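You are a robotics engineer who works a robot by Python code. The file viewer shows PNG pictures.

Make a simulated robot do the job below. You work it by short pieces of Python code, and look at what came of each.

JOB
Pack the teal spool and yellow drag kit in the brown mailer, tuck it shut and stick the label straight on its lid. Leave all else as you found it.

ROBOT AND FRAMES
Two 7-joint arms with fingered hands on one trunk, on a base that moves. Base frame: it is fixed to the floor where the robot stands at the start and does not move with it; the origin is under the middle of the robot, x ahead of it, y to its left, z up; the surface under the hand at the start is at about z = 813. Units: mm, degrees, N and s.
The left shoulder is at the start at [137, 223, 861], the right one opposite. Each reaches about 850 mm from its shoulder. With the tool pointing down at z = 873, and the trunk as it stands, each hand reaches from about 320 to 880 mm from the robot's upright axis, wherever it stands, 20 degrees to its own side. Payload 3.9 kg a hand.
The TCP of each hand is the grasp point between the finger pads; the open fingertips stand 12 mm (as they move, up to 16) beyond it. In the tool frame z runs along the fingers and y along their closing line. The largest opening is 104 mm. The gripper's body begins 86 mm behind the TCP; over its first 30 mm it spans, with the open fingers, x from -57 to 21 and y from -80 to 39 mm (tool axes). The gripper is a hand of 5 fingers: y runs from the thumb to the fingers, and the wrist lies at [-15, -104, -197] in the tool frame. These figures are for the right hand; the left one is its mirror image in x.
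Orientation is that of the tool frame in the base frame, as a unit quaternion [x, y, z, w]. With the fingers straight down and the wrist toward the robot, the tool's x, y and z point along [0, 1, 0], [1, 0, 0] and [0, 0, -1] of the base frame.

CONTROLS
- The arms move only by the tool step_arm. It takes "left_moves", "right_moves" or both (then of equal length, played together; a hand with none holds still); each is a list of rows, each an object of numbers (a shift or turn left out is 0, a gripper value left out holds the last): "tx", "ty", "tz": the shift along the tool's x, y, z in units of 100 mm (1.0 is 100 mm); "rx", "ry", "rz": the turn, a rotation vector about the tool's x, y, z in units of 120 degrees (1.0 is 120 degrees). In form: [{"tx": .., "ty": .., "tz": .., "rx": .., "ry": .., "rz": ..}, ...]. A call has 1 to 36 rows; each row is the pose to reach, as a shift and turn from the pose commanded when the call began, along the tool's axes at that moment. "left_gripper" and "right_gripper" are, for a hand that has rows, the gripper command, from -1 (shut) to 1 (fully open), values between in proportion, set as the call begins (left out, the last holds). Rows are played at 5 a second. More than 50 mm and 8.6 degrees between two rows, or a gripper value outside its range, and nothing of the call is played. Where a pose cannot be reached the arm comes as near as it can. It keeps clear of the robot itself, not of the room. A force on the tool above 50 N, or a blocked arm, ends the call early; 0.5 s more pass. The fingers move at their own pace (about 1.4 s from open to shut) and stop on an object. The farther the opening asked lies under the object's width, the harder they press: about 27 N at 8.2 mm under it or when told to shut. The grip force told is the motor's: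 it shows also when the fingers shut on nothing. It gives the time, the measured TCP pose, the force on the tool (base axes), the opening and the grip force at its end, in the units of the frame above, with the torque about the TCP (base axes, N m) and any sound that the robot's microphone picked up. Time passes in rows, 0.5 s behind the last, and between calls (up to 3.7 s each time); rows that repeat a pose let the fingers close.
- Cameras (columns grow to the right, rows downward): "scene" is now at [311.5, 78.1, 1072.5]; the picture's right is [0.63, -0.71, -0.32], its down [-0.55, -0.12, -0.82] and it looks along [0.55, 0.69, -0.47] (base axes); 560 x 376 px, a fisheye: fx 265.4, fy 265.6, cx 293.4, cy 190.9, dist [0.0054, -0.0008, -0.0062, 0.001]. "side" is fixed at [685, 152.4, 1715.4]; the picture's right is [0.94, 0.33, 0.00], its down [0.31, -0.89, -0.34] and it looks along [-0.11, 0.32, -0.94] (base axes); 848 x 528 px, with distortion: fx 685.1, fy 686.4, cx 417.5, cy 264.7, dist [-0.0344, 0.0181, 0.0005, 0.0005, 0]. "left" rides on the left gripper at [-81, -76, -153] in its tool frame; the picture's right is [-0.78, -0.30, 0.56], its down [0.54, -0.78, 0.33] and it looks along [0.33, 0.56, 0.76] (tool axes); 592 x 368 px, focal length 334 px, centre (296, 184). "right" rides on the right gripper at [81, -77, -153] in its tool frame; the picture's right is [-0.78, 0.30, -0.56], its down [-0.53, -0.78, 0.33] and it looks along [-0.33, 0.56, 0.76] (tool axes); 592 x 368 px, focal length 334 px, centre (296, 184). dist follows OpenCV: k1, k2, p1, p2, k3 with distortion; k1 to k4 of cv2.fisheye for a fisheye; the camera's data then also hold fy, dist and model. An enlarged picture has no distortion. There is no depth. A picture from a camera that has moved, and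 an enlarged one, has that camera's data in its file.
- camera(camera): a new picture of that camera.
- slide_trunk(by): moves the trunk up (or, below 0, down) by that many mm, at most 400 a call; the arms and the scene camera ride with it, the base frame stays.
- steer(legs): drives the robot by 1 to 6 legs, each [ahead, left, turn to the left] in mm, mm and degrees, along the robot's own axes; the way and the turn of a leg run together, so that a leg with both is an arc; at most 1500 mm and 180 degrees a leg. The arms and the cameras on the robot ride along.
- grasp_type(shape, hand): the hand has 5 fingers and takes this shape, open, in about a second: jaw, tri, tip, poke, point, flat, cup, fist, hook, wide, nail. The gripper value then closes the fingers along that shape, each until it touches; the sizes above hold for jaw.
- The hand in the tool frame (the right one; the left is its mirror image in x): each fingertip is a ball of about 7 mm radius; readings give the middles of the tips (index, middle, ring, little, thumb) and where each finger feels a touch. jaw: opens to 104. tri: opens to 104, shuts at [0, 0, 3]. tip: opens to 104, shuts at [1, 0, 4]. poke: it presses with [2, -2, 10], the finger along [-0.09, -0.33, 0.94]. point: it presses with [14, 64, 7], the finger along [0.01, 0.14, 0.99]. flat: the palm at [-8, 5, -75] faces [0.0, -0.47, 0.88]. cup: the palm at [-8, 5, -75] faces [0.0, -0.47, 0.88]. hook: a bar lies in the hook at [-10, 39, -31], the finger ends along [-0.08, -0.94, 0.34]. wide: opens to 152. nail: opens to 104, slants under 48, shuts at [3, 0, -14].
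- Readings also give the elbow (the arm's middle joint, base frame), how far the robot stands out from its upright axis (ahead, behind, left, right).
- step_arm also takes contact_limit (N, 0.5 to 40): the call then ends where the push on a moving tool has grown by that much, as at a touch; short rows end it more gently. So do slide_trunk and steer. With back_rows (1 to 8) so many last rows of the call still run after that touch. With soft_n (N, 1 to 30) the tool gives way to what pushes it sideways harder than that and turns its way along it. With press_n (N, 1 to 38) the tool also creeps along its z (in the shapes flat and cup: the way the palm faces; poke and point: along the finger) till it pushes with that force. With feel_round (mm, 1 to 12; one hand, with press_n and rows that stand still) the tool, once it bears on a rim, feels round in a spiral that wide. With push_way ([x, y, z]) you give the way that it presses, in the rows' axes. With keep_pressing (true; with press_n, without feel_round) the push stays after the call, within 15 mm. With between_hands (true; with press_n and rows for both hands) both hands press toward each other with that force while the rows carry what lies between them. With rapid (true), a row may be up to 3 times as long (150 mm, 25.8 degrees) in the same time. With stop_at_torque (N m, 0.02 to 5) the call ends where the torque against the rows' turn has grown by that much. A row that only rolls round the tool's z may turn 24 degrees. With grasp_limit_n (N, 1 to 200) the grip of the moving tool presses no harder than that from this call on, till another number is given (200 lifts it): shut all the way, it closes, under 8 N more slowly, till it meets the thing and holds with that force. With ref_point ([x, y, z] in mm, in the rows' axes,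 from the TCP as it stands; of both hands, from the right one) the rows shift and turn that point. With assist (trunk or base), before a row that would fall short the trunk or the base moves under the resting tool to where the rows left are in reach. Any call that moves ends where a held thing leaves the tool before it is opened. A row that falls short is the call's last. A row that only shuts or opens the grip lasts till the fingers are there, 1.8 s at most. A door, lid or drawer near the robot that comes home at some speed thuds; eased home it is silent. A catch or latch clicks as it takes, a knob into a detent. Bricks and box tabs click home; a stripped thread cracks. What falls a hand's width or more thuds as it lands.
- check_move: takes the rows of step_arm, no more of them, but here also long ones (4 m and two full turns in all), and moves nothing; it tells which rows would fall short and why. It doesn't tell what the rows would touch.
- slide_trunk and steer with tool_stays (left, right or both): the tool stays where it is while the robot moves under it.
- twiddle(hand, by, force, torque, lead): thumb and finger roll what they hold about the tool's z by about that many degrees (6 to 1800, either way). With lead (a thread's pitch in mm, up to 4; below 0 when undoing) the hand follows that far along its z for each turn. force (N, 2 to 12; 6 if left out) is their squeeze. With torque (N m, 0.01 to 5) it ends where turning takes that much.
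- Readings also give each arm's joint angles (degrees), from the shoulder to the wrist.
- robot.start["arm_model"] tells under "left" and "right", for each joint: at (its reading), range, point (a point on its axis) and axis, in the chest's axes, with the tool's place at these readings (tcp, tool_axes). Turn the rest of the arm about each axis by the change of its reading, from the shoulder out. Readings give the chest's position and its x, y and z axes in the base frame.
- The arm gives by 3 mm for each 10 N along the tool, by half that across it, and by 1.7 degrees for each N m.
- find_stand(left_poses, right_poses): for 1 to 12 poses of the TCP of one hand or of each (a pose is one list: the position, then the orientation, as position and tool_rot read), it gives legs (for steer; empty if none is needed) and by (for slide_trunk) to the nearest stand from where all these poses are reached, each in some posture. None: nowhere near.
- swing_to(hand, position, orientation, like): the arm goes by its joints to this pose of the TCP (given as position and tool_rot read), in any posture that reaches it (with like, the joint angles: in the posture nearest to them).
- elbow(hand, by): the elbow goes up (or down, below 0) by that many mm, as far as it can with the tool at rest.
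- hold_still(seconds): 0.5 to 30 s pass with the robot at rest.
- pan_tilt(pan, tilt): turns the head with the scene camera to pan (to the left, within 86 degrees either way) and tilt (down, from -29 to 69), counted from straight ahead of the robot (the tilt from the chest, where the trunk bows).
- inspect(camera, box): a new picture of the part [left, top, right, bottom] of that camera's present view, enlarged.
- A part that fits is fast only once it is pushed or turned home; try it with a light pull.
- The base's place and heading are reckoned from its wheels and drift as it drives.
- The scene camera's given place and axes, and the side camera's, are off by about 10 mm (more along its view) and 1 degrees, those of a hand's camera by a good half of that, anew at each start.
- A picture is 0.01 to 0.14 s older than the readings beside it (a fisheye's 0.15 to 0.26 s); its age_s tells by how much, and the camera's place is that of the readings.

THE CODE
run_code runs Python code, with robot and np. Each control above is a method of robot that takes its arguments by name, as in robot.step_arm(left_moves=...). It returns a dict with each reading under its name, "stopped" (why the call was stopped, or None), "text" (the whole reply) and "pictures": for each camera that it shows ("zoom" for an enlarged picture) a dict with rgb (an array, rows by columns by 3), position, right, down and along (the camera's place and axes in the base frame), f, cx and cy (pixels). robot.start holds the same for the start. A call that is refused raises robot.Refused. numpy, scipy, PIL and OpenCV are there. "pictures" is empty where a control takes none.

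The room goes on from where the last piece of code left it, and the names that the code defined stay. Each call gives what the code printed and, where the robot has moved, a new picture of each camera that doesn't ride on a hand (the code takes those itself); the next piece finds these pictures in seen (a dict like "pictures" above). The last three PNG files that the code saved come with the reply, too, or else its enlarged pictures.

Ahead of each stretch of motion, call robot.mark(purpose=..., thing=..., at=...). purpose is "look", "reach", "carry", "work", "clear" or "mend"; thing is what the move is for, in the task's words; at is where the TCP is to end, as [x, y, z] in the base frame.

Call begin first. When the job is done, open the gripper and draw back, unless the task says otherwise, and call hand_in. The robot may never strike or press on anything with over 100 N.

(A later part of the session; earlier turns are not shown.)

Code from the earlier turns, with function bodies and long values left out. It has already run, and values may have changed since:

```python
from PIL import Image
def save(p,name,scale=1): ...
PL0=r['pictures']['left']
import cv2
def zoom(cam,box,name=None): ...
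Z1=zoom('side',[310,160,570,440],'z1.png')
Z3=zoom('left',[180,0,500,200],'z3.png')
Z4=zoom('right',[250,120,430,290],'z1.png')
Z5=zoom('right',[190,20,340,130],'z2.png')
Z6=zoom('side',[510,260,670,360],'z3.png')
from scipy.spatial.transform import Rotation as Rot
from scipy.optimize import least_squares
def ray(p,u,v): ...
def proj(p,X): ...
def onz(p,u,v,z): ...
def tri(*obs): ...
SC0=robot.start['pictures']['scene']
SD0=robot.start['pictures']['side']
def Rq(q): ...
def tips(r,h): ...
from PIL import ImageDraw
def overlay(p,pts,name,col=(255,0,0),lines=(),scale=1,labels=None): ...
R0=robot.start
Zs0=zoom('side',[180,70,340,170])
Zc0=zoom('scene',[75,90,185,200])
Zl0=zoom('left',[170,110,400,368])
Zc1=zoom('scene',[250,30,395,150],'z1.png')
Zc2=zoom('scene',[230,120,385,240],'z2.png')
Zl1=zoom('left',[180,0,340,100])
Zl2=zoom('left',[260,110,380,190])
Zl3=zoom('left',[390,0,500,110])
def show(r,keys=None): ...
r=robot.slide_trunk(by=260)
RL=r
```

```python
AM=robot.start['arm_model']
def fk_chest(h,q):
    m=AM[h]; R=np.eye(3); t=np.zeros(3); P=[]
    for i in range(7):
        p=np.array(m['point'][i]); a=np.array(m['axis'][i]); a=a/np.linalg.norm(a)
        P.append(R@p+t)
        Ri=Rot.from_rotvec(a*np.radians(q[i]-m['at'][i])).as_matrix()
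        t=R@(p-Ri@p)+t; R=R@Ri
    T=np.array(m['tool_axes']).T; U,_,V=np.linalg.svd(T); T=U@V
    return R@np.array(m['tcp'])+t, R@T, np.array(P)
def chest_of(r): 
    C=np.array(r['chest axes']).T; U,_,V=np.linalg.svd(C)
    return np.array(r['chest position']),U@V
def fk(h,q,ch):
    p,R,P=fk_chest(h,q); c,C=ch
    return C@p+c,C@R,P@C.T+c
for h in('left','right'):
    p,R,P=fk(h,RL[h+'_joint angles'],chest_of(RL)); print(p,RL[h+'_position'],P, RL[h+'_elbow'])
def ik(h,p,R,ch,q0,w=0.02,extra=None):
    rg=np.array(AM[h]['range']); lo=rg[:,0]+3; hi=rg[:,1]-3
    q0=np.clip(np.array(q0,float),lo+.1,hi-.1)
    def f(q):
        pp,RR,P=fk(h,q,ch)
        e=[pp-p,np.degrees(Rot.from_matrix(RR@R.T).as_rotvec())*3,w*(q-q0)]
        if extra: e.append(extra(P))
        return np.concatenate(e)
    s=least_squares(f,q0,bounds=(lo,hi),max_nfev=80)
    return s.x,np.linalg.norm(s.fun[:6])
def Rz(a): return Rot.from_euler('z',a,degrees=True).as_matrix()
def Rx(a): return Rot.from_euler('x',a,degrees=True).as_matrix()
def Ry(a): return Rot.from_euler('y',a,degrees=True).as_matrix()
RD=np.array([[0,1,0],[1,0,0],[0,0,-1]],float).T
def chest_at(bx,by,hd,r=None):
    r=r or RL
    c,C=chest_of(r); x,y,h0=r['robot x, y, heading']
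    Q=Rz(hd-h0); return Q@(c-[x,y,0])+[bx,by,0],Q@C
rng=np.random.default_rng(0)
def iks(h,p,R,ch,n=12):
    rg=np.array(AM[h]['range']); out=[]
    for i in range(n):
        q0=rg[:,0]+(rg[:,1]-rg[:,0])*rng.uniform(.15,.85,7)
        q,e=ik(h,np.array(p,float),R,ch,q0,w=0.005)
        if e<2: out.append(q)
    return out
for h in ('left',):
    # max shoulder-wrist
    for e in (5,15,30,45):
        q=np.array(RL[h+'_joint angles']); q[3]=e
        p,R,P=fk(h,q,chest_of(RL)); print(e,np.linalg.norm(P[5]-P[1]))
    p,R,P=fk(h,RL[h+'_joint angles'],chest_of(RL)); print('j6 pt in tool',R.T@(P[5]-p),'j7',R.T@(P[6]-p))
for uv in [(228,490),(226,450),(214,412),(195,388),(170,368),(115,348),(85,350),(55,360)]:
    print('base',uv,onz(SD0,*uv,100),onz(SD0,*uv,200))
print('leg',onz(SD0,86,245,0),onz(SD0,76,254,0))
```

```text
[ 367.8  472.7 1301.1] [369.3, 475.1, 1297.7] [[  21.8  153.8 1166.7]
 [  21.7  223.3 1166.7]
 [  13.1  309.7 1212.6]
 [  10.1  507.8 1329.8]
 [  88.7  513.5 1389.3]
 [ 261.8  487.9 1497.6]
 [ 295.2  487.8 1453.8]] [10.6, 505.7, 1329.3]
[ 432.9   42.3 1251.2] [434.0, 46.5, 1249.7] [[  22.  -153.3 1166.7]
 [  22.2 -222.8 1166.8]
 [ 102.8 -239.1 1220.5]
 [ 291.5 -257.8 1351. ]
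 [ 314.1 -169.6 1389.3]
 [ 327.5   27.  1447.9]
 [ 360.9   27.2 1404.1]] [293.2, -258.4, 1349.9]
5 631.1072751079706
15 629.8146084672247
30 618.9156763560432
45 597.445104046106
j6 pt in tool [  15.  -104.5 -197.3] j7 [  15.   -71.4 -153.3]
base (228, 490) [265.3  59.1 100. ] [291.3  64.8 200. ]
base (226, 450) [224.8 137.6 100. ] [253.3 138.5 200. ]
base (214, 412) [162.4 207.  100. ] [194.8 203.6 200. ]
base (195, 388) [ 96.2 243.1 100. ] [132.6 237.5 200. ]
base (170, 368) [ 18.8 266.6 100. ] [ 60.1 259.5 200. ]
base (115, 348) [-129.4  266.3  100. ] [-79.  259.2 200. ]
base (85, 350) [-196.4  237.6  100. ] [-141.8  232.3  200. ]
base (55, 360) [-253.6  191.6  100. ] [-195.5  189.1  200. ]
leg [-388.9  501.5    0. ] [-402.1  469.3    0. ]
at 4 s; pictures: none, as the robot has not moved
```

```python
for uv in [(407,367),(470,320),(530,290),(592,268),(412,338),(590,252)]:
    print('cable',onz(PL0,*uv,0))
print('counter foot',onz(PL0,441,287,0),onz(PL0,592,235,0), 'top corner',onz(PL0,317,229,813),onz(PL0,592,88,813))
Zs1=zoom('side',[325,185,525,310],'z1.png')
Zs2=zoom('side',[320,310,520,435],'z2.png')
Zc3=zoom('scene',[280,245,410,375],'z3.png')
```

```text
cable [324.7 782.6   0. ]
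cable [377.2 541.1   0. ]
cable [388.5 355.2   0. ]
cable [379.5 197.8   0. ]
cable [393.2 727.5   0. ]
cable [416.1 176.1   0. ]
counter foot [493.8 567.9   0. ] [451.9 144.8  -0. ] top corner [487.5 554.6 813. ] [462.4 228.3 813. ]
at 4 s; pictures: z1.png, z2.png, z3.png
```

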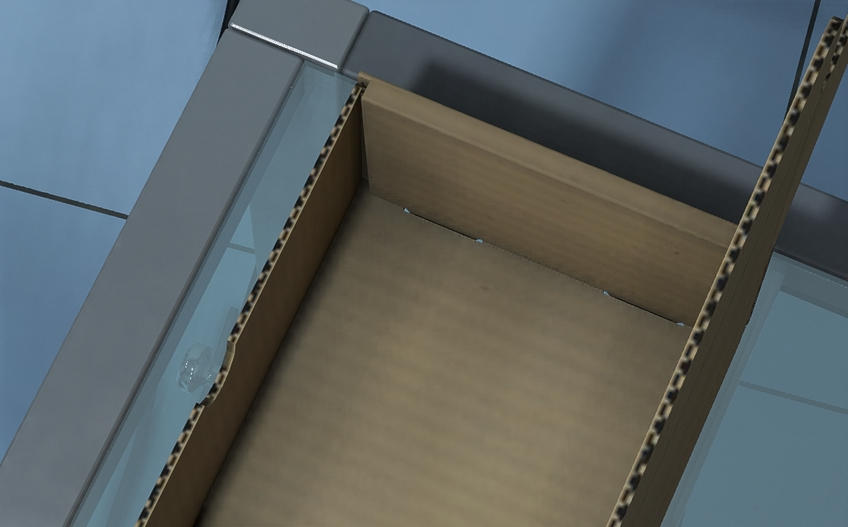

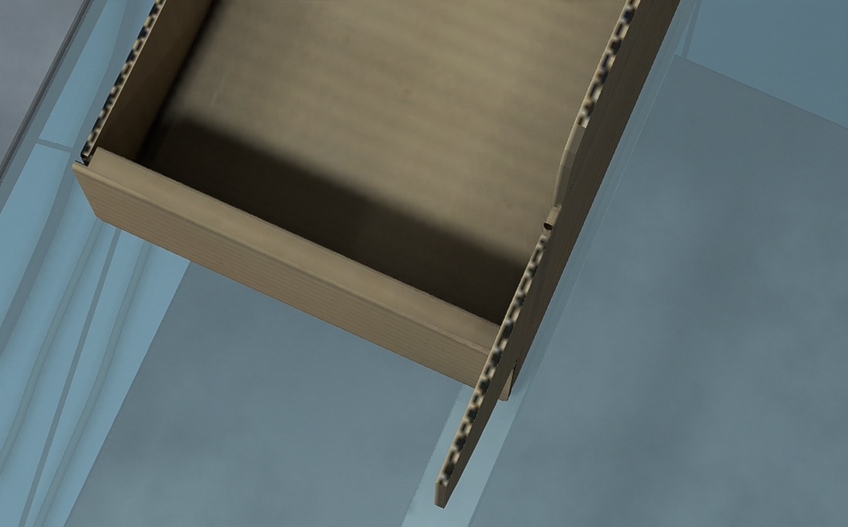

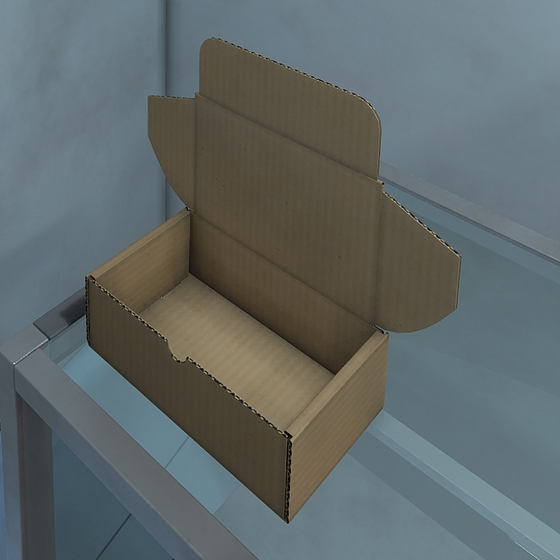

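```python
CAL={c:np.zeros(6) for c in('side','scene','left','right')}
def cor(p,cam,cal=None):
    k=(cal or CAL)[cam]
    A=np.array([p['right'],p['down'],p['along']],float).T
    B=A@Rot.from_rotvec(np.radians(k[3:])).as_matrix()
    q=dict(p); q['position']=np.array(p['position'])+A@k[:3]
    q['right'],q['down'],q['along']=B.T
    return q
T0=tips(R0,'left')
OBS=[]
def ob(name,*lst):
    for cam,p,u,v in lst: OBS.append((name,cam,p,u,v))
S,Cc,L_,R_='side','scene','left','right'
ob('FLT',(S,Zs1,358,72),(Cc,Zc2,29,269),(L_,Zl2,171,224),(Cc,Zc3,86,277))
ob('FRT',(S,Zs2,73,165),(Cc,Zc2,305,336),(L_,Zl3,381,166),(Cc,Zc3,291,436))
ob('FRB',(S,Zs2,98,219),(Cc,Zc2,349,472),(L_,Zl3,410,303),(Cc,Zc3,288,522))
ob('BRT',(S,Zs2,516,364),(Cc,Zc2,491,179),(Cc,Zc3,389,334))
ob('BRB',(S,Zs2,508,401),(Cc,Zc2,512,307),(Cc,Zc3,383,407))
ob('WLT',(S,Z1,600,23),(Cc,Zc1,33,369),(L_,Zl1,40,226),(Cc,Zc3,148,96))
ob('WRT',(S,Zs2,436,484),(Cc,Zc1,476,305),(Cc,Zc3,459,258))
ob('WRB',(S,Zs2,435,504),(Cc,Zc1,489,412),(Cc,Zc3,456,308))
ob('WLB',(Cc,Zc1,62,438),(L_,Zl1,136,302),(Cc,Zc3,148,136))
ob('LLT',(Cc,Zc1,74,312),(L_,Zl1,103,44),(Cc,Zc3,195,94))
ob('LRT',(Cc,Zc1,333,256),(S,Zs2,546,227),(Cc,Zc3,382,183))
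ob('NL',(S,Zs1,231,339),(Cc,Zc2,133,293),(L_,Zl2,492,23),(Cc,Zc3,167,339))
ob('NR',(S,Zs1,200,403),(Cc,Zc2,160,302),(L_,Zl3,80,348),(Cc,Zc3,188,358))
ob('IBL',(Cc,Zc2,232,257),(Cc,Zc3,190,272),(L_,Z3,229,195))
ob('FLB',(Cc,Zc2,78,371),(L_,Zl2,310,316),(Cc,Zc3,88,344))
ob('S1',(S,Zs1,407,211),(L_,Zl2,254,76))
ob('S2',(S,Zs1,479,241),(L_,Zl2,234,18))
ob('HL',(Cc,Zc2,203,161),(Cc,Zc3,191,211),(L_,Zl1,359,291))
ob('spool',(R_,Z5,274,188),(Cc,SC0,488.3,183.7))
ob('CC',(S,Zs1,232,26),(Cc,Zc3,14,365),(L_,Zl0,343,170))
KN={'li':T0[0],'lt':T0[4],'lm':T0[1]}
ob('li',(S,Zs0,625,446),(Cc,Zc0,477,294),(L_,Zl0,288,70))
ob('lt',(S,Zs0,136,262),(Cc,Zc0,185,422),(L_,Zl0,365,351))
ZC={'FRB':813,'BRB':813,'FLB':813,'CC':813}
def bundle(OBS,KN,ZC):
    names=sorted({o[0] for o in OBS}-set(KN)); cams=list(CAL)
    X0=[tri(*[(cor(p,c),u,v) for n,c,p,u,v in OBS if n==nm])[0] for nm in names]
    sig={'side':[6,6,10,.7,.7,.7],'scene':[6,6,10,.7,.7,.7],'left':[3.5,3.5,5,.4,.4,.4],'right':[3.5,3.5,5,.4,.4,.4]}
    def f(x):
        cal={c:x[6*i:6*i+6] for i,c in enumerate(cams)}
        P=dict(zip(names,x[24:].reshape(-1,3))); P.update(KN); e=[]
        for n,c,p,u,v in OBS:
            q=cor(p,c,cal); o,d=ray(q,u,v); w=P[n]-o
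            e.append((w-d*(w@d))/(1.5 if n in KN else 0.7))
        for c in cams: e.append(cal[c]/sig[c])
        e.append([(P[n][2]-z)/1.5 for n,z in ZC.items()])
        return np.concatenate(e)
    s=least_squares(f,np.concatenate([np.concatenate([CAL[c] for c in cams]),np.ravel(X0)]),loss='soft_l1')
    for i,c in enumerate(cams): CAL[c]=s.x[6*i:6*i+6]
    res=np.linalg.norm(s.fun[:3*len(OBS)].reshape(-1,3),axis=1)
    print('rms',res.std(),[(o[0],o[1],round(r,1)) for o,r in zip(OBS,res) if r>1.8])
    return dict(zip(names,s.x[24:].reshape(-1,3)))
PT=bundle(OBS,KN,ZC)
np.set_printoptions(precision=2)
print(CAL)
np.set_printoptions(precision=1)
d=PT['FLT']-PT['FRT']; psi=np.degrees(np.arctan2(-d[0],d[1])); print('yaw',psi,np.degrees(np.arctan2(*(PT['BRT']-PT['FRT'])[[1,0]])))
Of=(PT['FLT']+PT['FRT'])/2; Of[2]=813
for n,X in PT.items(): print(n,X,Rz(-psi)@(X-Of))
```

```text
rms 0.42276190320232954 [('FRT', 'scene', np.float64(2.1))]
{'side': array([-6.8 , -4.4 ,  2.91,  0.04,  0.22, -0.47]), 'scene': array([-6.91, -1.15, -7.42, -0.25,  0.94, -0.27]), 'left': array([ 1.04,  1.16,  0.06, -0.67, -0.06, -0.29]), 'right': array([ 1.67,  0.19,  0.47, -0.03,  0.17,  0.05])}
yaw -4.468388676142023 -4.822921019064092
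BRB [665.  293.  812.9] [ 140.7 -108.3   -0.1]
BRT [664.8 291.8 887. ] [ 140.6 -109.5   74. ]
CC [481.6 555.9 811.9] [-62.6 139.5  -1.1]
FLB [542.  520.  814.8] [  0.4 108.4   1.8]
FLT [541.6 520.2 888.6] [ -0.  108.6  75.6]
FRB [525.2 304.  814.5] [   0.4 -108.2    1.5]
FRT [524.7 303.7 889.5] [  -0.  -108.6   76.5]
HL [677.4 499.3 889.8] [137.   98.3  76.8]
IBL [675.  500.2 819.2] [134.6  99.    6.2]
LLT [ 678.7  497.7 1021.2] [138.4  96.8 208.2]
LRT [ 662.7  304.  1022.3] [137.6 -97.5 209.3]
NL [535.6 422.9 888.1] [ 1.6 11.1 75.1]
NR [533.7 400.7 887.1] [  1.4 -11.2  74.1]
S1 [571.2 483.5 884. ] [32.3 74.3 71. ]
S2 [595.3 482.4 881.8] [56.4 75.1 68.8]
WLB [689.1 564.7 941.6] [143.6 164.5 128.6]
WLT [683.7 560.8 992. ] [138.5 160.1 179. ]
WRB [657.5 240.8 947.9] [ 137.3 -160.9  134.9]
WRT [657.  240.7 992.5] [ 136.8 -161.1  179.5]
spool [706.7  89.7 820.9] [ 198.2 -307.7    7.9]
at 4 s; pictures: none, as the robot has not moved
```

```python
OBS=[o for o in OBS if o[0] not in('S1','S2')]
PT=bundle(OBS,KN,ZC)
z6=cor(Z6,'side')
def kitpts(x):
    cx,cy,a,l,w,h=x; Q=Rz(a)
    c=lambda i,j,k: np.array([cx,cy,813])+Q@[i*l/2,j*w/2,k*h]
    return [c(-1,1,1),c(1,1,1),c(1,-1,1),c(-1,-1,1),c(-1,1,0),c(-1,-1,0),c(1,-1,0)]
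uv=np.array([(168,191),(591,165),(622,351),(191,378),(155,214),(180,397),(600,371)])
s=least_squares(lambda x:np.ravel([proj(z6,X) for X in kitpts(x)]-uv),[812,466,22,110,49,22]); KIT=s.x; print(KIT,np.abs(s.fun).max())
Zc4=zoom('scene',[420,340,470,376],'z1.png')
# box frame: origin front-centre of the floor
psi=-4.6; Of=(PT['FLT']+PT['FRT'])/2; Of[2]=813
def B(X,Y,Z): return Of+Rz(psi)@np.array([X,Y,Z],float)
def toB(P): return (np.array(P)-Of)@Rz(psi)
print(toB([KIT[0],KIT[1],813]))
zc1=cor(Zc1,'scene'); zc3=cor(Zc3,'scene')
def onX(p,u,v,X):
    o,d=ray(p,u,v); o=toB(o); d=d@Rz(psi); return o+d*(X-o[0])/d[0]
for uv_ in [(258,104),(280,110),(296,132),(324,255),(338,273),(476,305),(489,412),(468,460),(440,498),(418,516),(391,523),(47,205),(55,184),(66,178),(76,308),(77,326)]:
    print(uv_,onX(zc1,*uv_,137.5))
```

```text
rms 0.42949401373499874 [('FRT', 'scene', np.float64(2.1))]
[807.5 472.3  23.2 109.4  49.3  19.6] 1.6684788107241957
[268.8  82.2   0. ]
(258, 104) [137.5 -75.  274.9]
(280, 110) [137.5 -85.6 269.9]
(296, 132) [137.5 -91.3 260.2]
(324, 255) [137.5 -92.6 210.7]
(338, 273) [137.5 -98.1 202.1]
(476, 305) [ 137.5 -160.8  180. ]
(489, 412) [ 137.5 -160.4  134.9]
(468, 460) [ 137.5 -147.4  112.8]
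(440, 498) [ 137.5 -130.1   93.3]
(418, 516) [ 137.5 -116.3   83. ]
(391, 523) [137.5 -99.7  78.2]
(47, 205) [137.5  86.1 267.4]
(55, 184) [137.5  73.2 275.5]
(66, 178) [137.5  62.6 276.2]
(76, 308) [137.5  92.1 211. ]
(77, 326) [137.5  97.1 200.9]
at 4 s; pictures: z1.png
```

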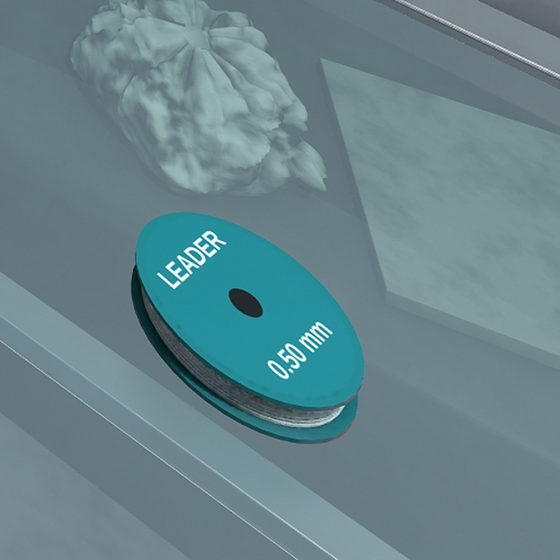

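```python
def chest_model(bx,by,hd,sl):
    p=max(0,27.1-(27.1-2.57)*sl/260)
    c=np.array([-34+291*np.sin(np.radians(p)),2,619.4+sl+291*np.cos(np.radians(p))])
    return Rz(hd)@c+[bx,by,0],Rz(hd)@Ry(p)
half=[(0,275.5),(74,275.5),(86,269),(91.5,260),(92.5,211),(98,209),(98,202),(161,180),(161,135),(147.5,113),(130,93),(116,83),(99,78),(108.5,76),(108.5,0),(0,0)]
poly=np.array(half+[(-y,z) for y,z in half[::-1]],np.float32)
def lid_dist(P):
    b=toB(P); d=-cv2.pointPolygonTest(poly,(float(b[1]),float(b[2])),True)
    return np.hypot(max(d,0),max(abs(b[0]-139)-1.5,0))
def hand_sph(h):
    s=[([86,-84,-164],24),([55,-80,-160],12),([-15,-104,-197],42),([-15,-71,-153],36),([-15,-45,-125],32),([-43,-10,-105],15),([-43,15,-85],12),([-43,35,-45],9),([-43,40,-19],8),([6,15,-88],13),([3,-50,-75],20),([0,-45,-45],13)]
    return [(np.array(c,float)*([-1,1,1] if h=='left' else 1),r) for c,r in s]
def clear(h,p,R,P=None):
    c=[lid_dist(p+R@x)-r for x,r in hand_sph(h)]
    f=99 if P is None else min(lid_dist(P[3]*(1-t)+P[5]*t)-42 for t in np.linspace(0,1,12))
    return round(min(c)),int(np.argmin(c)),round(f)
def grasp_kit(off,tx,ty,dy=0,z=826):
    R=Rz(KIT[2]-90+dy)@RD@Ry(ty)@Rx(tx)
    p=np.array([KIT[0],KIT[1],z])+Rz(KIT[2])@[off,0,0]
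    return p,R
for args in [(0,0,0),(0,0,-10),(0,0,-15),(0,6,-10),(0,-6,-10),(5,-6,-10),(0,-6,-15),(0,-6,-10,-6)]:
    p,R=grasp_kit(*args); w=p+R@[15,-104,-197]
    print(args,'wrist',w,clear('left',p,R),[round(np.linalg.norm(w-(lambda c,C:c+C@[37.5,221.2,0])(*chest_model(*st)))) for st in [(80,380,-20,260),(80,380,-30,260),(80,400,-20,160),(80,400,-30,160),(80,400,-20,100)]])
sp=tri((cor(Z5,'right'),274,188),(cor(SC0,'scene'),488.3,183.7),(cor(Zc4,'scene'),246,303)); print(sp)
```

```text
(0, 0, 0) wrist [ 780.4  573.8 1023. ] (-11, 0, 99) [626, 593, 566, 535, 541]
(0, 0, -10) wrist [ 811.6  587.2 1017.4] (15, 0, 99) [657, 625, 597, 567, 572]
(0, 0, -15) wrist [ 826.8  593.7 1012.4] (29, 0, 99) [673, 641, 613, 583, 587]
(0, 6, -10) wrist [ 821.5  568.4 1027. ] (25, 0, 99) [665, 632, 607, 576, 582]
(0, -6, -10) wrist [ 801.8  604.8 1005.6] (6, 0, 99) [651, 619, 588, 559, 562]
(5, -6, -10) wrist [ 806.4  606.7 1005.6] (11, 0, 99) [655, 624, 593, 564, 566]
(0, -6, -15) wrist [ 816.   610.9 1000.9] (19, 0, 99) [666, 634, 603, 574, 576]
(0, -6, -10, -6) wrist [ 815.7  604.7 1005.6] (13, 0, 99) [664, 632, 602, 573, 576]
(array([695.2,  89.7, 828.2]), array([2.8, 0.4, 2.7]))
at 4 s; pictures: none, as the robot has not moved
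```

```python
robot.mark(purpose='reach',thing='yellow drag kit',at=[590,730,1168])
leg=Rz(10)@np.array([80,410,0])*1.005
r=robot.steer(legs=[[float(leg[0]),float(leg[1]),-20]]); print(r['stopped'],r['robot x, y, heading'],r['stands out'])
if r['stopped'] is None:
    r=robot.slide_trunk(by=-130); print(r['stopped'])
    r=robot.pan_tilt(pan=8,tilt=32)
show(r); RL=r
```

```text
None [82.7, 405.5, -19.7] [510.0, 378.0, 579.0, 321.0]
None
time: 11.1
left_position: [591.7, 724.5, 1168.4]
left_tool_rot: [0.819, 0.573, -0.003, 0.003]
left_force: [-0.7, -0.9, -0.2]
left_torque: [-0.01, 0.0, -0.02]
left_finger_gap: 103.6
left_gripper_force: 0.0
left_shape: jaw
left_fingertips: [[-6.9, 57.7, 3.5], [10.8, 59.1, 4.4], [28.5, 59.3, -0.3], [43.4, 56.6, -19.5], [0.3, -59.2, 2.6]]
left_joint angles: [28.9, 113.2, 25.9, 89.7, 112.2, -94.3, 9.9]
left_elbow: [299.6, 878.1, 1161.7]
right_position: [504.9, 297.1, 1120.7]
right_tool_rot: [0.819, 0.573, 0.0, 0.002]
right_force: [0.3, -0.5, 0.0]
right_torque: [0.0, 0.0, -0.02]
right_finger_gap: 103.5
right_gripper_force: 0.0
right_shape: jaw
right_fingertips: [[5.8, 57.4, 3.3], [-10.7, 59.3, 4.0], [-28.7, 58.9, -1.3], [-43.3, 56.8, -19.3], [0.3, -58.4, 1.6]]
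right_joint angles: [135.3, 9.4, -72.5, 92.6, -92.7, 107.0, -97.8]
right_elbow: [306.3, 44.7, 1212.8]
trunk travel left (down, up): [-152.0, 239.0]
robot x, y, heading: [82.7, 405.4, -19.7]
stands out: [511.0, 431.0, 591.0, 319.0]
chest position: [109.7, 396.6, 1033.0]
chest axes: [[0.9205, -0.3353, -0.2008], [0.3418, 0.9398, -0.0022], [0.1895, -0.0666, 0.9796]]
head pan, tilt: [8.0, 32.0]
at 11 s; pictures: scene, side
```

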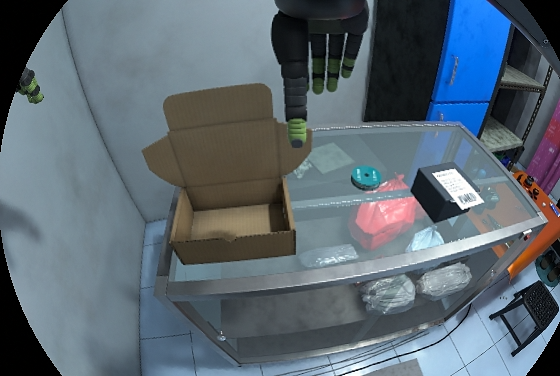

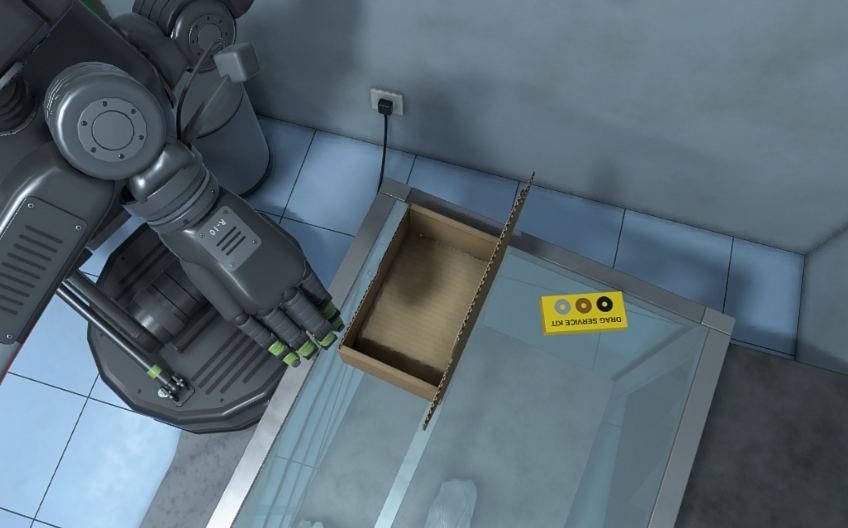

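```python
Zc5=zoom('scene',[135,75,325,270],'z1.png')
Zc6=zoom('scene',[405,150,495,230],'z2.png')
Zs3=zoom('side',[250,285,370,375]); overlay(cor(Zs3,'side'),tips(RL,'right'),'z3.png')
print([proj(cor(Zs3,'side'),X) for X in tips(RL,'right')])
print({n:proj(cor(Zc5,'scene'),X) for n,X in PT.items()})
```

```text
[array([595.1, 238.1]), array([532.6, 328. ]), array([445.7, 408.2]), array([349.5, 447.8]), array([  26.5, -189.4])]
{'BRB': array([454.3, 366.4]), 'BRT': array([453. , 305.7]), 'CC': array([119.6, 629.1]), 'FLB': array([184.2, 534.1]), 'FLT': array([147.2, 477.2]), 'FRB': array([476.5, 495.8]), 'FRT': array([476.6, 436. ]), 'HL': array([197.8, 332. ]), 'IBL': array([221.4, 392.4]), 'LLT': array([139.3, 186.4]), 'LRT': array([430.3, 162.2]), 'NL': array([299.2, 457. ]), 'NR': array([333.1, 454.1]), 'WLB': array([ 86.7, 284.9]), 'WLT': array([ 59.7, 231.8]), 'WRB': array([516.3, 242.9]), 'WRT': array([518.9, 193. ]), 'spool': array([641.7, 298.5])}
at 11 s; pictures: z1.png, z2.png, z3.png
```

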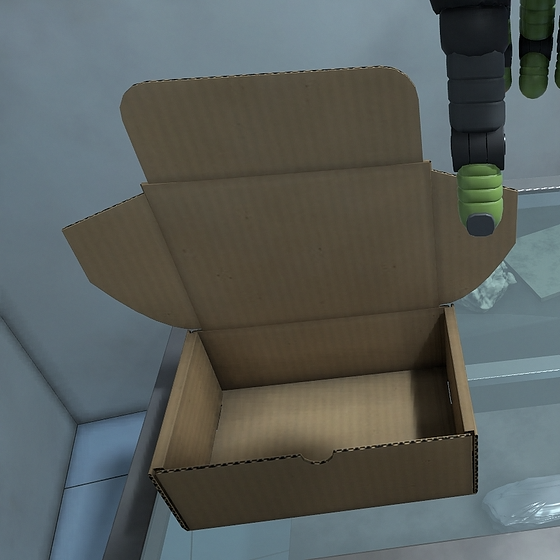

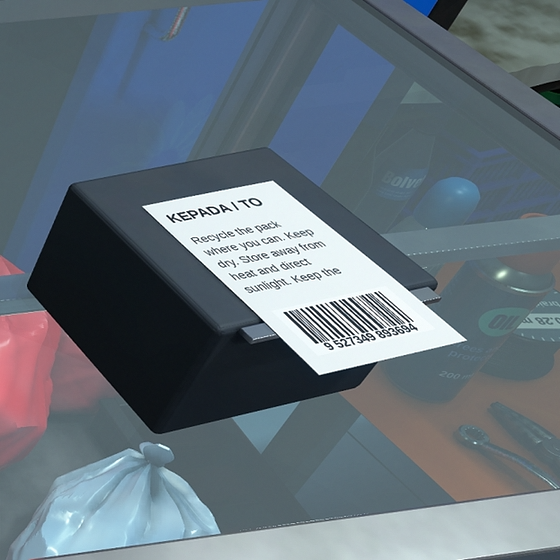

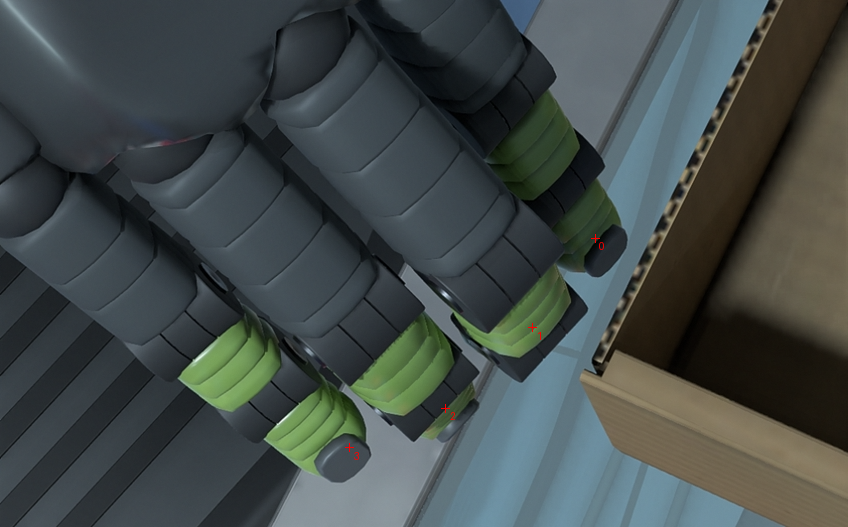

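```python
Zc7=zoom('scene',[345,158,387,198],'z1.png')
PR1=robot.camera(camera='right')['pictures']['right']; PL1=robot.camera(camera='left')['pictures']['left']
overlay(cor(PR1,'right'),list(tips(RL,'right')),'z2.png',scale=1.5); save(PL1,'z3.png',1.5)
```

```text
at 11 s; pictures: z1.png, z2.png, z3.png
```

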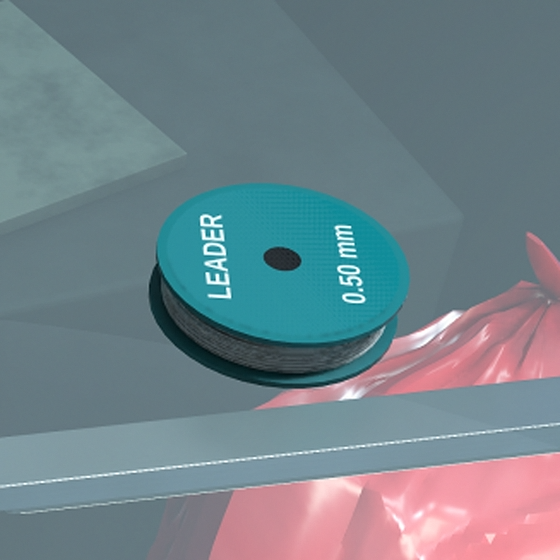

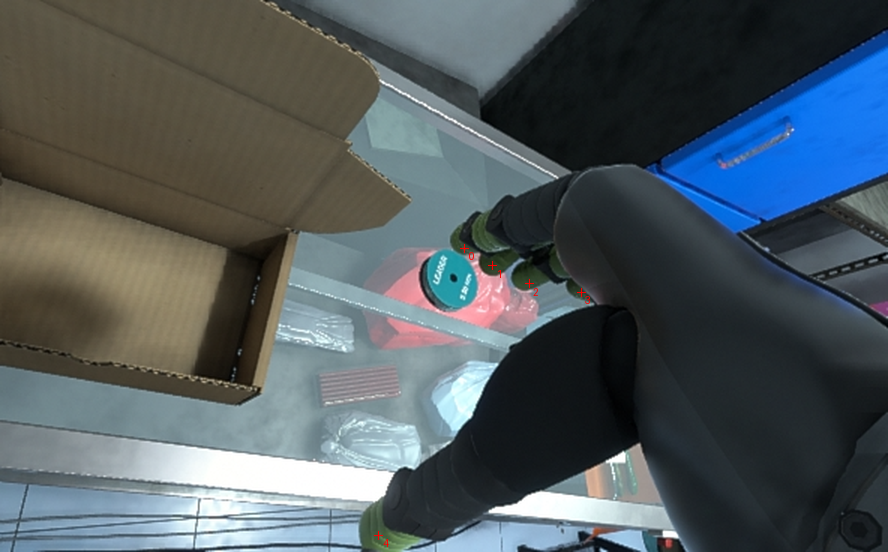

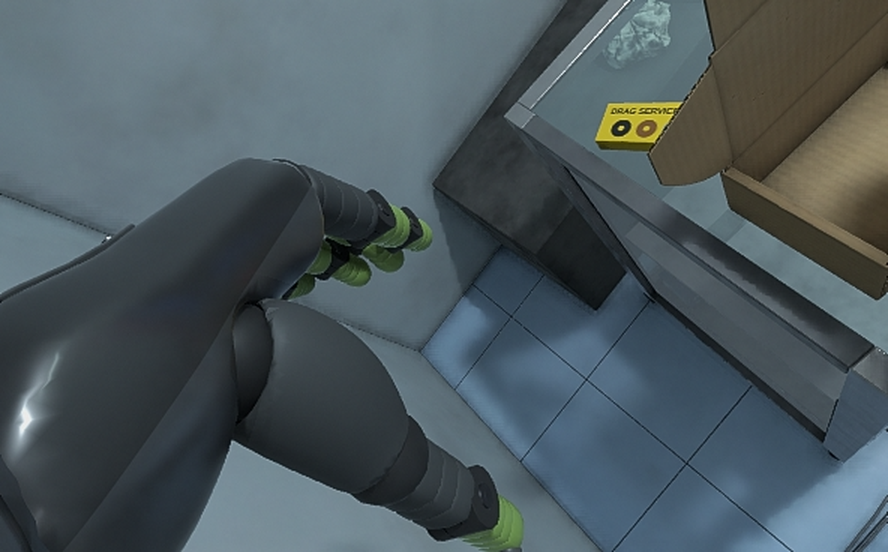

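```python
Zr1=zoom('right',[140,80,340,280],'z1.png')
Zl4=zoom('left',[385,25,515,150],'z2.png')
Zr2=zoom('right',[0,180,200,290],'z3.png')
```

```text
at 11 s; pictures: z1.png, z2.png, z3.png
```

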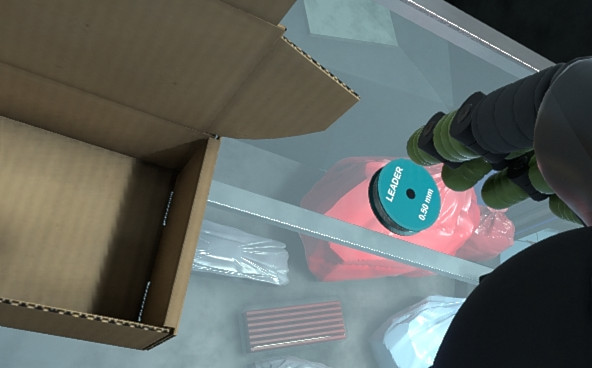

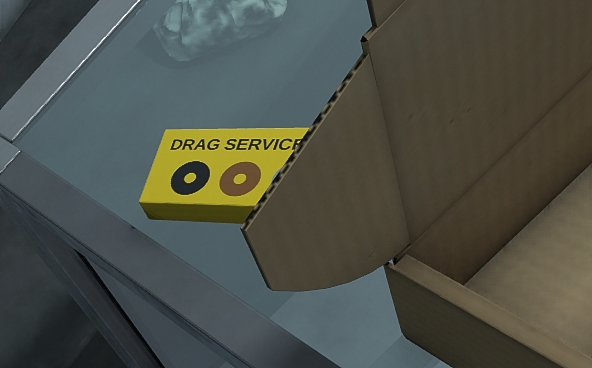

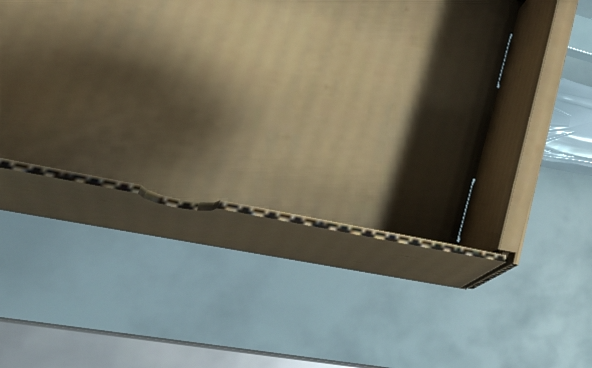

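```python
OLD={id(o[2]) for o in OBS if o[1]!='side'}|{id(Z4),id(Zc4)}
T1=tips(RL,'right')
for n,uv_ in dict(FLT=(149,475),FRT=(477,434),FRB=(477,494),FLB=(187,531),BRT=(453,304),HL=(200,331),LLT=(141,184),LRT=(432,162),NL=(301,455),NR=(334,452),WLB=(89,281),WLT=(63,229),WRB=(517,241),WRT=(517,190),IBL=(222,391),rt=(481,214)).items(): ob(n,(Cc,Zc5,*uv_))
ob('ri',(S,Zs3,588,240),(R_,Zr1,425,147)); ob('rl',(S,Zs3,327,440)); ob('rt',(R_,PR1,381/1.5,531/1.5))
ob('spool',(Cc,Zc4,246,303),(Cc,Zc7,282,259),(R_,Zr1,410,193))
for n,uv_ in dict(WRT=(358,98),WRB=(325,130),LRT=(284,28),BRT=(220,138),FRT=(174,336),FRB=(146,350)).items(): ob(n,(R_,Zr1,*uv_))
for n,uv_ in dict(FRT=(517,265),FRB=(469,289),NL=(139,187),NR=(221,205)).items(): ob(n,(R_,Zr2,*uv_))
for n,uv_ in dict(WLT=(245,231),WLB=(272,290),LLT=(366,42)).items(): ob(n,(L_,Zl4,*uv_))
ob('Kblack',(L_,Zl4,190,178),(S,Z6,500,232)); ob('Kbrown',(L_,Zl4,240,179),(S,Z6,389,239))
ob('K1',(L_,Zl4,139,202),(S,Z6,591,165)); ob('K2',(L_,Zl4,165,129),(S,Z6,622,351))
ob('DFLB',(Cc,Zc6,160,433),(R_,Z4,147,231)); ob('DBLB',(Cc,Zc6,27,286),(R_,Z4,197,81)); ob('DFLT',(Cc,Zc6,221,330),(R_,Z4,223,197))
ob('bar',(Cc,Zc6,251,340),(R_,Z4,231,220)); ob('LabFL',(Cc,Zc6,318,375),(R_,Z4,241,285))
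KN0={'li':T0[0],'lt':T0[4]}; KN1={'ri':T1[0],'rl':T1[3],'rt':T1[4]}
ZC.update(DFLB=813,DBLB=813)
DR=np.zeros(3)
def drift(p,dr):
    q=dict(p); Q=Rz(dr[2]); c=np.array([300,300,0.])
    q['position']=Q@(p['position']-c)+c+[dr[0],dr[1],0]
    for k in('right','down','along'): q[k]=Q@p[k]
    return q
def cor2(p,c,cal=None,dr=None):
    q=cor(p,c,cal)
    return drift(q,DR if dr is None else dr) if id(p) in OLD else q
def bundle2():
    global DR
    names=sorted({o[0] for o in OBS}-set(KN0)-set(KN1)); cams=list(CAL)
    X0=[tri(*[(cor2(p,c),u,v) for n,c,p,u,v in OBS if n==nm])[0] for nm in names]
    sig={'side':[6,6,10,.7,.7,.7],'scene':[6,6,10,.7,.7,.7],'left':[3.5,3.5,5,.4,.4,.4],'right':[3.5,3.5,5,.4,.4,.4]}
    pics={id(o[2]):(o[2],o[1]) for o in OBS}
    loc=[]
    for n,c,p,u,v in OBS:
        o,d=ray(p,u,v); loc.append(np.linalg.solve(np.array([p['right'],p['down'],p['along']]).T,d))
    def f(x):
        cal={c:x[6*i:6*i+6] for i,c in enumerate(cams)}; dr=x[24:27]
        P=dict(zip(names,x[27:].reshape(-1,3))); P.update(KN1); e=[]; c0=np.array([300,300,0.]); Q=Rz(dr[2])
        for n,X in KN0.items(): P[n]=Q@(X-c0)+c0+[dr[0],dr[1],0]
        cq={k:cor2(p,c,cal,dr) for k,(p,c) in pics.items()}
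        for (n,c,p,u,v),l in zip(OBS,loc):
            q=cq[id(p)]; d=l[0]*q['right']+l[1]*q['down']+l[2]*q['along']; d/=np.linalg.norm(d); w=P[n]-q['position']
            e.append((w-d*(w@d))/(1.2 if (n in KN0 or n in KN1) else 0.7))
        for c in cams: e.append(cal[c]/sig[c])
        e.append(dr/[8,8,.8]); e.append([(P[n][2]-z)/1.5 for n,z in ZC.items()])
        return np.concatenate(e)
    s=least_squares(f,np.concatenate([np.concatenate([CAL[c] for c in cams]),DR,np.ravel(X0)]),loss='soft_l1',max_nfev=40)
    for i,c in enumerate(cams): CAL[c]=s.x[6*i:6*i+6]
    DR=s.x[24:27]
    res=np.linalg.norm(s.fun[:3*len(OBS)].reshape(-1,3),axis=1)
    print('rms',np.sqrt((res**2).mean()),[(o[0],o[1],round(float(r),1)) for o,r in zip(OBS,res) if r>2.2])
    return dict(zip(names,s.x[27:].reshape(-1,3)))
PT=bundle2()
np.set_printoptions(precision=2); print(CAL,DR); np.set_printoptions(precision=1)
d=PT['FLT']-PT['FRT']; psi=np.degrees(np.arctan2(-d[0],d[1])); print('yaw',psi,np.degrees(np.arctan2(*(PT['BRT']-PT['FRT'])[[1,0]])))
Of=(PT['FLT']+PT['FRT'])/2; Of[2]=813
for n,X in PT.items(): print(n,X,toB(X))
z6=cor(Z6,'side')
s=least_squares(lambda x:np.ravel([proj(z6,X) for X in kitpts(x)]-uv),KIT); KIT=s.x; print(KIT,np.abs(s.fun).max())
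zc7=cor(Zc7,'scene'); zs=PT['spool'][2]
print([round(float(np.linalg.norm(onz(zc7,*q,zs)-PT['spool'])),1) for q in [(156,255),(410,275),(270,183),(300,343)]])
```

```text
rms 1.0562898726246932 [('FRT', 'scene', 2.7), ('WRT', 'scene', 2.4), ('WLB', 'scene', 4.6), ('rt', 'scene', 2.8)]
{'side': array([-1.95, -4.9 ,  1.1 , -0.1 ,  0.01, -0.4 ]), 'scene': array([-7.11, -1.18, -7.98, -0.22,  1.  , -0.25]), 'left': array([ 0.82,  1.81, -1.08, -0.55, -0.04, -0.08]), 'right': array([ 1.53,  1.11, -0.79, -0.65,  0.15,  0.48])} [ 2.27 -0.72  0.02]
yaw -4.619312222651818 -4.751896259065612
BRB [667.2 291.7 813.2] [ 141.3 -108.1    0.2]
BRT [666.9 290.8 887.2] [ 141.1 -109.    74.2]
CC [483.7 554.9 812.4] [-62.8 139.4  -0.6]
DBLB [630.6  -9.1 813.4] [ 129.1 -410.9    0.4]
DFLB [523.9 -14.4 813.6] [  23.1 -424.8    0.6]
DFLT [524.3 -14.  884.7] [  23.5 -424.4   71.7]
FLB [544.1 518.7 815.3] [  0.3 108.2   2.3]
FLT [543.8 519.2 888.8] [ -0.  108.7  75.8]
FRB [526.9 302.5 815. ] [   0.6 -108.6    2. ]
FRT [526.3 302.5 889.8] [   0.  -108.7   76.8]
HL [679.1 497.6 890.4] [136.6  98.1  77.4]
IBL [677.2 499.1 819.5] [134.6  99.4   6.5]
K1 [850.9 516.1 831.3] [306.4 130.3  18.3]
K2 [870.4 470.7 831.5] [329.5  86.7  18.5]
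Kblack [833.4 490.7 831.9] [291.  103.5  18.9]
Kbrown [807.  479.3 832. ] [265.6  90.1  19. ]
LLT [ 681.9  496.8 1021.5] [139.5  97.5 208.5]
LRT [ 665.5  303.1 1022.3] [138.8 -96.9 209.3]
LabFL [492.2 -38.  882.7] [  -6.5 -450.9   69.7]
NL [537.8 421.8 888.3] [ 1.8 11.2 75.3]
NR [535.7 399.5 887.3] [  1.6 -11.3  74.3]
WLB [688.1 560.7 945.2] [140.5 161.6 132.2]
WLT [686.6 559.7 992.4] [139.1 160.5 179.4]
WRB [659.8 239.6 948.2] [ 138.2 -160.7  135.2]
WRT [660.5 240.2 992.9] [ 138.8 -160.   179.9]
bar [515.1 -20.9 886.2] [  14.9 -432.    73.2]
spool [693.   87.8 830.4] [ 183.5 -309.3   17.4]
[810.1 471.2  23.2 109.4  49.3  19.7] 1.5006509238410217
[37.3, 37.1, 36.7, 37.2]
at 11 s; pictures: none, as the robot has not moved
```

```python
from scipy.spatial.transform import Slerp
from scipy.interpolate import PchipInterpolator, CubicSpline
def pose(h,r=None):
    r=r or RL; return np.array(r[h+'_position'],float),Rq(r[h+'_tool_rot'])
def ang(A,B_): return np.degrees(np.linalg.norm(Rot.from_matrix(A.T@B_).as_rotvec()))
def dense(wps,smooth=True):
    P=np.array([w[0] for w in wps],float); Rs=[w[1] for w in wps]
    d=[max(np.linalg.norm(P[i+1]-P[i]),ang(Rs[i],Rs[i+1])*5.0,1e-3) for i in range(len(P)-1)]
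    t=np.r_[0,np.cumsum(d)]
    fp=PchipInterpolator(t,P) if smooth and len(P)>2 else (lambda u: np.array([np.interp(u,t,P[:,k]) for k in range(3)]).T)
    sl=Slerp(t,Rot.from_matrix(Rs))
    return t[-1],fp,sl
def sample(wps,n=None,step=32,ease=True,smooth=True):
    Lg,fp,sl=dense(wps,smooth)
    if n is None: n=max(1,int(np.ceil(Lg/step*(1.2 if ease else 1))))
    u=np.arange(1,n+1)/n
    if ease and n>3:
        v=np.minimum(1,np.minimum((np.arange(n)+1)/2.5,(n-np.arange(n))/3.0)); u=np.cumsum(v)/v.sum()
    u=np.clip(u*Lg,0,Lg)
    return [(np.array(p),R) for p,R in zip(fp(u),sl(u).as_matrix())]
def rows_of(start,ps):
    p0,R0_=start; out=[]
    for p,R in ps:
        t=R0_.T@(p-p0)/100; w=np.degrees(Rot.from_matrix(R0_.T@R).as_rotvec())/120
        out.append(dict(zip(('tx','ty','tz','rx','ry','rz'),map(float,np.r_[t,w]))))
    return out
def plan(left=None,right=None,step=32,n=None,ease=True,smooth=True):
    W={h:[pose(h)]+list(w) for h,w in(('left',left),('right',right)) if w is not None}
    if n is None: n=min(36,max(len(sample(w,step=step,ease=ease,smooth=smooth)) for w in W.values()))
    return {h:sample(w,n=n,ease=ease,smooth=smooth) for h,w in W.items()}
def kw(pl): return {h+'_moves':rows_of(pose(h),ps) for h,ps in pl.items()}
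def brief(r,hs=('left','right')):
    print('t',r['time'],'stopped:',r['stopped'])
    for h in hs:
        print(h,'pos',r[h+'_position'],'B',toB(r[h+'_position']),'F',r[h+'_force'],'gap',r[h+'_finger_gap'],'gf',r[h+'_gripper_force'],'q',r[h+'_joint angles'],'elb',r[h+'_elbow'])
    known=('time','left_position','right_position','left_tool_rot','right_tool_rot','left_force','right_force','left_torque','right_torque','left_finger_gap','right_finger_gap','left_gripper_force','right_gripper_force','left_shape','right_shape','left_fingertips','right_fingertips','left_joint angles','right_joint angles','left_elbow','right_elbow','trunk travel','robot x','stands out','chest','head pan')
    for l in r['text'].split('\n'):
        if not l.startswith(known): print('  |',l)
def go(pl,**k):
    global RL
    r=robot.step_arm(**kw(pl),**k); RL=r; brief(r,list(pl)); return r
def chk(pl):
    r=robot.check_move(**kw(pl)); print(r['text'])
def sim(pl,every=2):
    ch=chest_of(RL)
    for h,ps in pl.items():
        q=np.array(RL[h+'_joint angles'])
        for i,(p,R) in enumerate(ps):
            q,e=ik(h,p,R,ch,q); P=fk(h,q,ch)[2]
            if i%every==0 or i==len(ps)-1: print(h,i,p,'q',q.round(),'e',round(e,1),'elb',P[3].round(),clear(h,p,R,P))
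def grip(gap): return float(np.clip(gap/52-1,-1,1))
pk,Rk=grasp_kit(0,3,-11,z=833)
SP=PT['spool'].copy(); Rs=Rz(45)@RD; ps_=np.array([SP[0],SP[1],830])+Rs@[2.5,0,0]
Z=np.array([0,0,1.])
pl=plan(left=[(np.array([745,650,1040.]),Rz(-55)@RD@Ry(-8)),(pk+[3,22,105],Rk),(pk+45*Z,Rk)],
        right=[(np.array([580,140,1020.]),Rz(20)@RD),(ps_+[-8,0,95],Rs),(ps_+45*Z,Rs)])
sim(pl); chk(pl)
```

```text
left 0 [ 602.4  722.9 1160.8] q [ 26. 113.  26.  88. 113. -92.   7.] e 0.0 elb [ 306.  879. 1160.] (258, 8, 394)
left 2 [ 647.8  710.9 1127.3] q [ 15. 112.  28.  83. 118. -85.  -4.] e 0.0 elb [ 332.  869. 1160.] (219, 8, 358)
left 4 [ 692.4  690.5 1091.6] q [ -1. 115.  32.  75. 127. -80. -19.] e 0.0 elb [ 366.  850. 1166.] (182, 8, 321)
left 6 [ 729.3  664.8 1057.4] q [-17. 119.  37.  65. 138. -78. -33.] e 0.0 elb [ 406.  822. 1168.] (156, 8, 288)
left 8 [ 758.1  633.2 1025.6] q [-30. 125.  41.  57. 145. -78. -43.] e 0.0 elb [ 444.  788. 1164.] (134, 11, 247)
left 10 [785.2 582.9 998.5] q [-41. 133.  45.  49. 150. -77. -46.] e 0.0 elb [ 480.  743. 1157.] (103, 11, 198)
left 12 [805.8 528.9 970.4] q [-50. 141.  48.  40. 154. -78. -50.] e 0.0 elb [ 511.  692. 1140.] (95, 0, 145)
left 14 [813.1 490.9 934.3] q [-63. 144.  73.  34. 136. -81. -47.] e 0.1 elb [ 532.  667. 1094.] (59, 0, 97)
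left 16 [811.2 473.6 888.2] q [-63. 144.  61.  40. 146. -72. -49.] e 0.3 elb [ 533.  668. 1090.] (36, 0, 69)
left 17 [810.1 471.2 878. ] q [-63. 144.  59.  41. 148. -70. -50.] e 0.2 elb [ 533.  668. 1089.] (34, 0, 62)
right 0 [ 506.9  286.9 1116.5] q [ 134.   11.  -73.   93.  -93.  106. -100.] e 0.0 elb [ 307.   39. 1206.] (157, 8, 305)
right 2 [ 518.6  243.8 1096.4] q [ 129.   19.  -72.   98.  -95.  100. -112.] e 0.0 elb [ 297.   -8. 1176.] (158, 8, 293)
right 4 [ 536.2  201.5 1072.2] q [ 123.   27.  -71.   99.  -96.   93. -127.] e 0.0 elb [ 284.  -46. 1141.] (143, 8, 284)
right 6 [ 557.3  166.3 1046.3] q [ 117.   32.  -70.   97.  -95.   86. -143.] e 0.0 elb [ 275.  -68. 1109.] (133, 8, 278)
right 8 [ 580.9  139.2 1019. ] q [ 112.   33.  -69.   91.  -93.   81. -160.] e 0.0 elb [ 273.  -77. 1082.] (129, 8, 274)
right 10 [616.4 116.  990.9] q [ 112.   34.  -78.   86.  -90.   72. -169.] e 17.9 elb [ 271.  -78. 1084.] (131, 9, 252)
right 12 [657.8  97.2 960.2] q [ 117.   33.  -93.   85.  -90.   57. -169.] e 52.1 elb [ 270.  -74. 1102.] (127, 9, 218)
right 14 [683.5  89.6 924.1] q [ 123.   31. -109.   86.  -90.   41. -169.] e 76.0 elb [ 272.  -64. 1125.] (126, 9, 187)
right 16 [690.8  89.6 883.9] q [ 123.   29. -117.   85.  -90.   33. -169.] e 73.5 elb [ 282.  -56. 1124.] (126, 9, 169)
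right 17 [691.2  89.6 875. ] q [ 123.   28. -119.   85.  -90.   31. -169.] e 72.7 elb [ 284.  -54. 1124.] (126, 9, 167)
right hand would fall short: row 11, 12, 13, 14, 15, 16, 17, 18 (row 11: joint 7 at its end (1 is at the shoulder); short by 15.0 mm and 2.0 degrees; another posture of the arm reaches the last pose; with assist the robot looks for a place from which the rows are in reach)
left fingertips at the last pose, as now bent (base frame): [[824.0, 415.0, 874.0], [840.0, 420.0, 870.0], [856.0, 426.0, 870.0], [872.0, 435.0, 886.0], [785.0, 525.0, 880.0]]
right fingertips at the last pose, as now bent (base frame): [[727.0, 135.0, 872.0], [740.0, 124.0, 871.0], [752.0, 112.0, 875.0], [761.0, 100.0, 894.0], [649.0, 48.0, 873.0]]
at 11 s; pictures: scene, side
```

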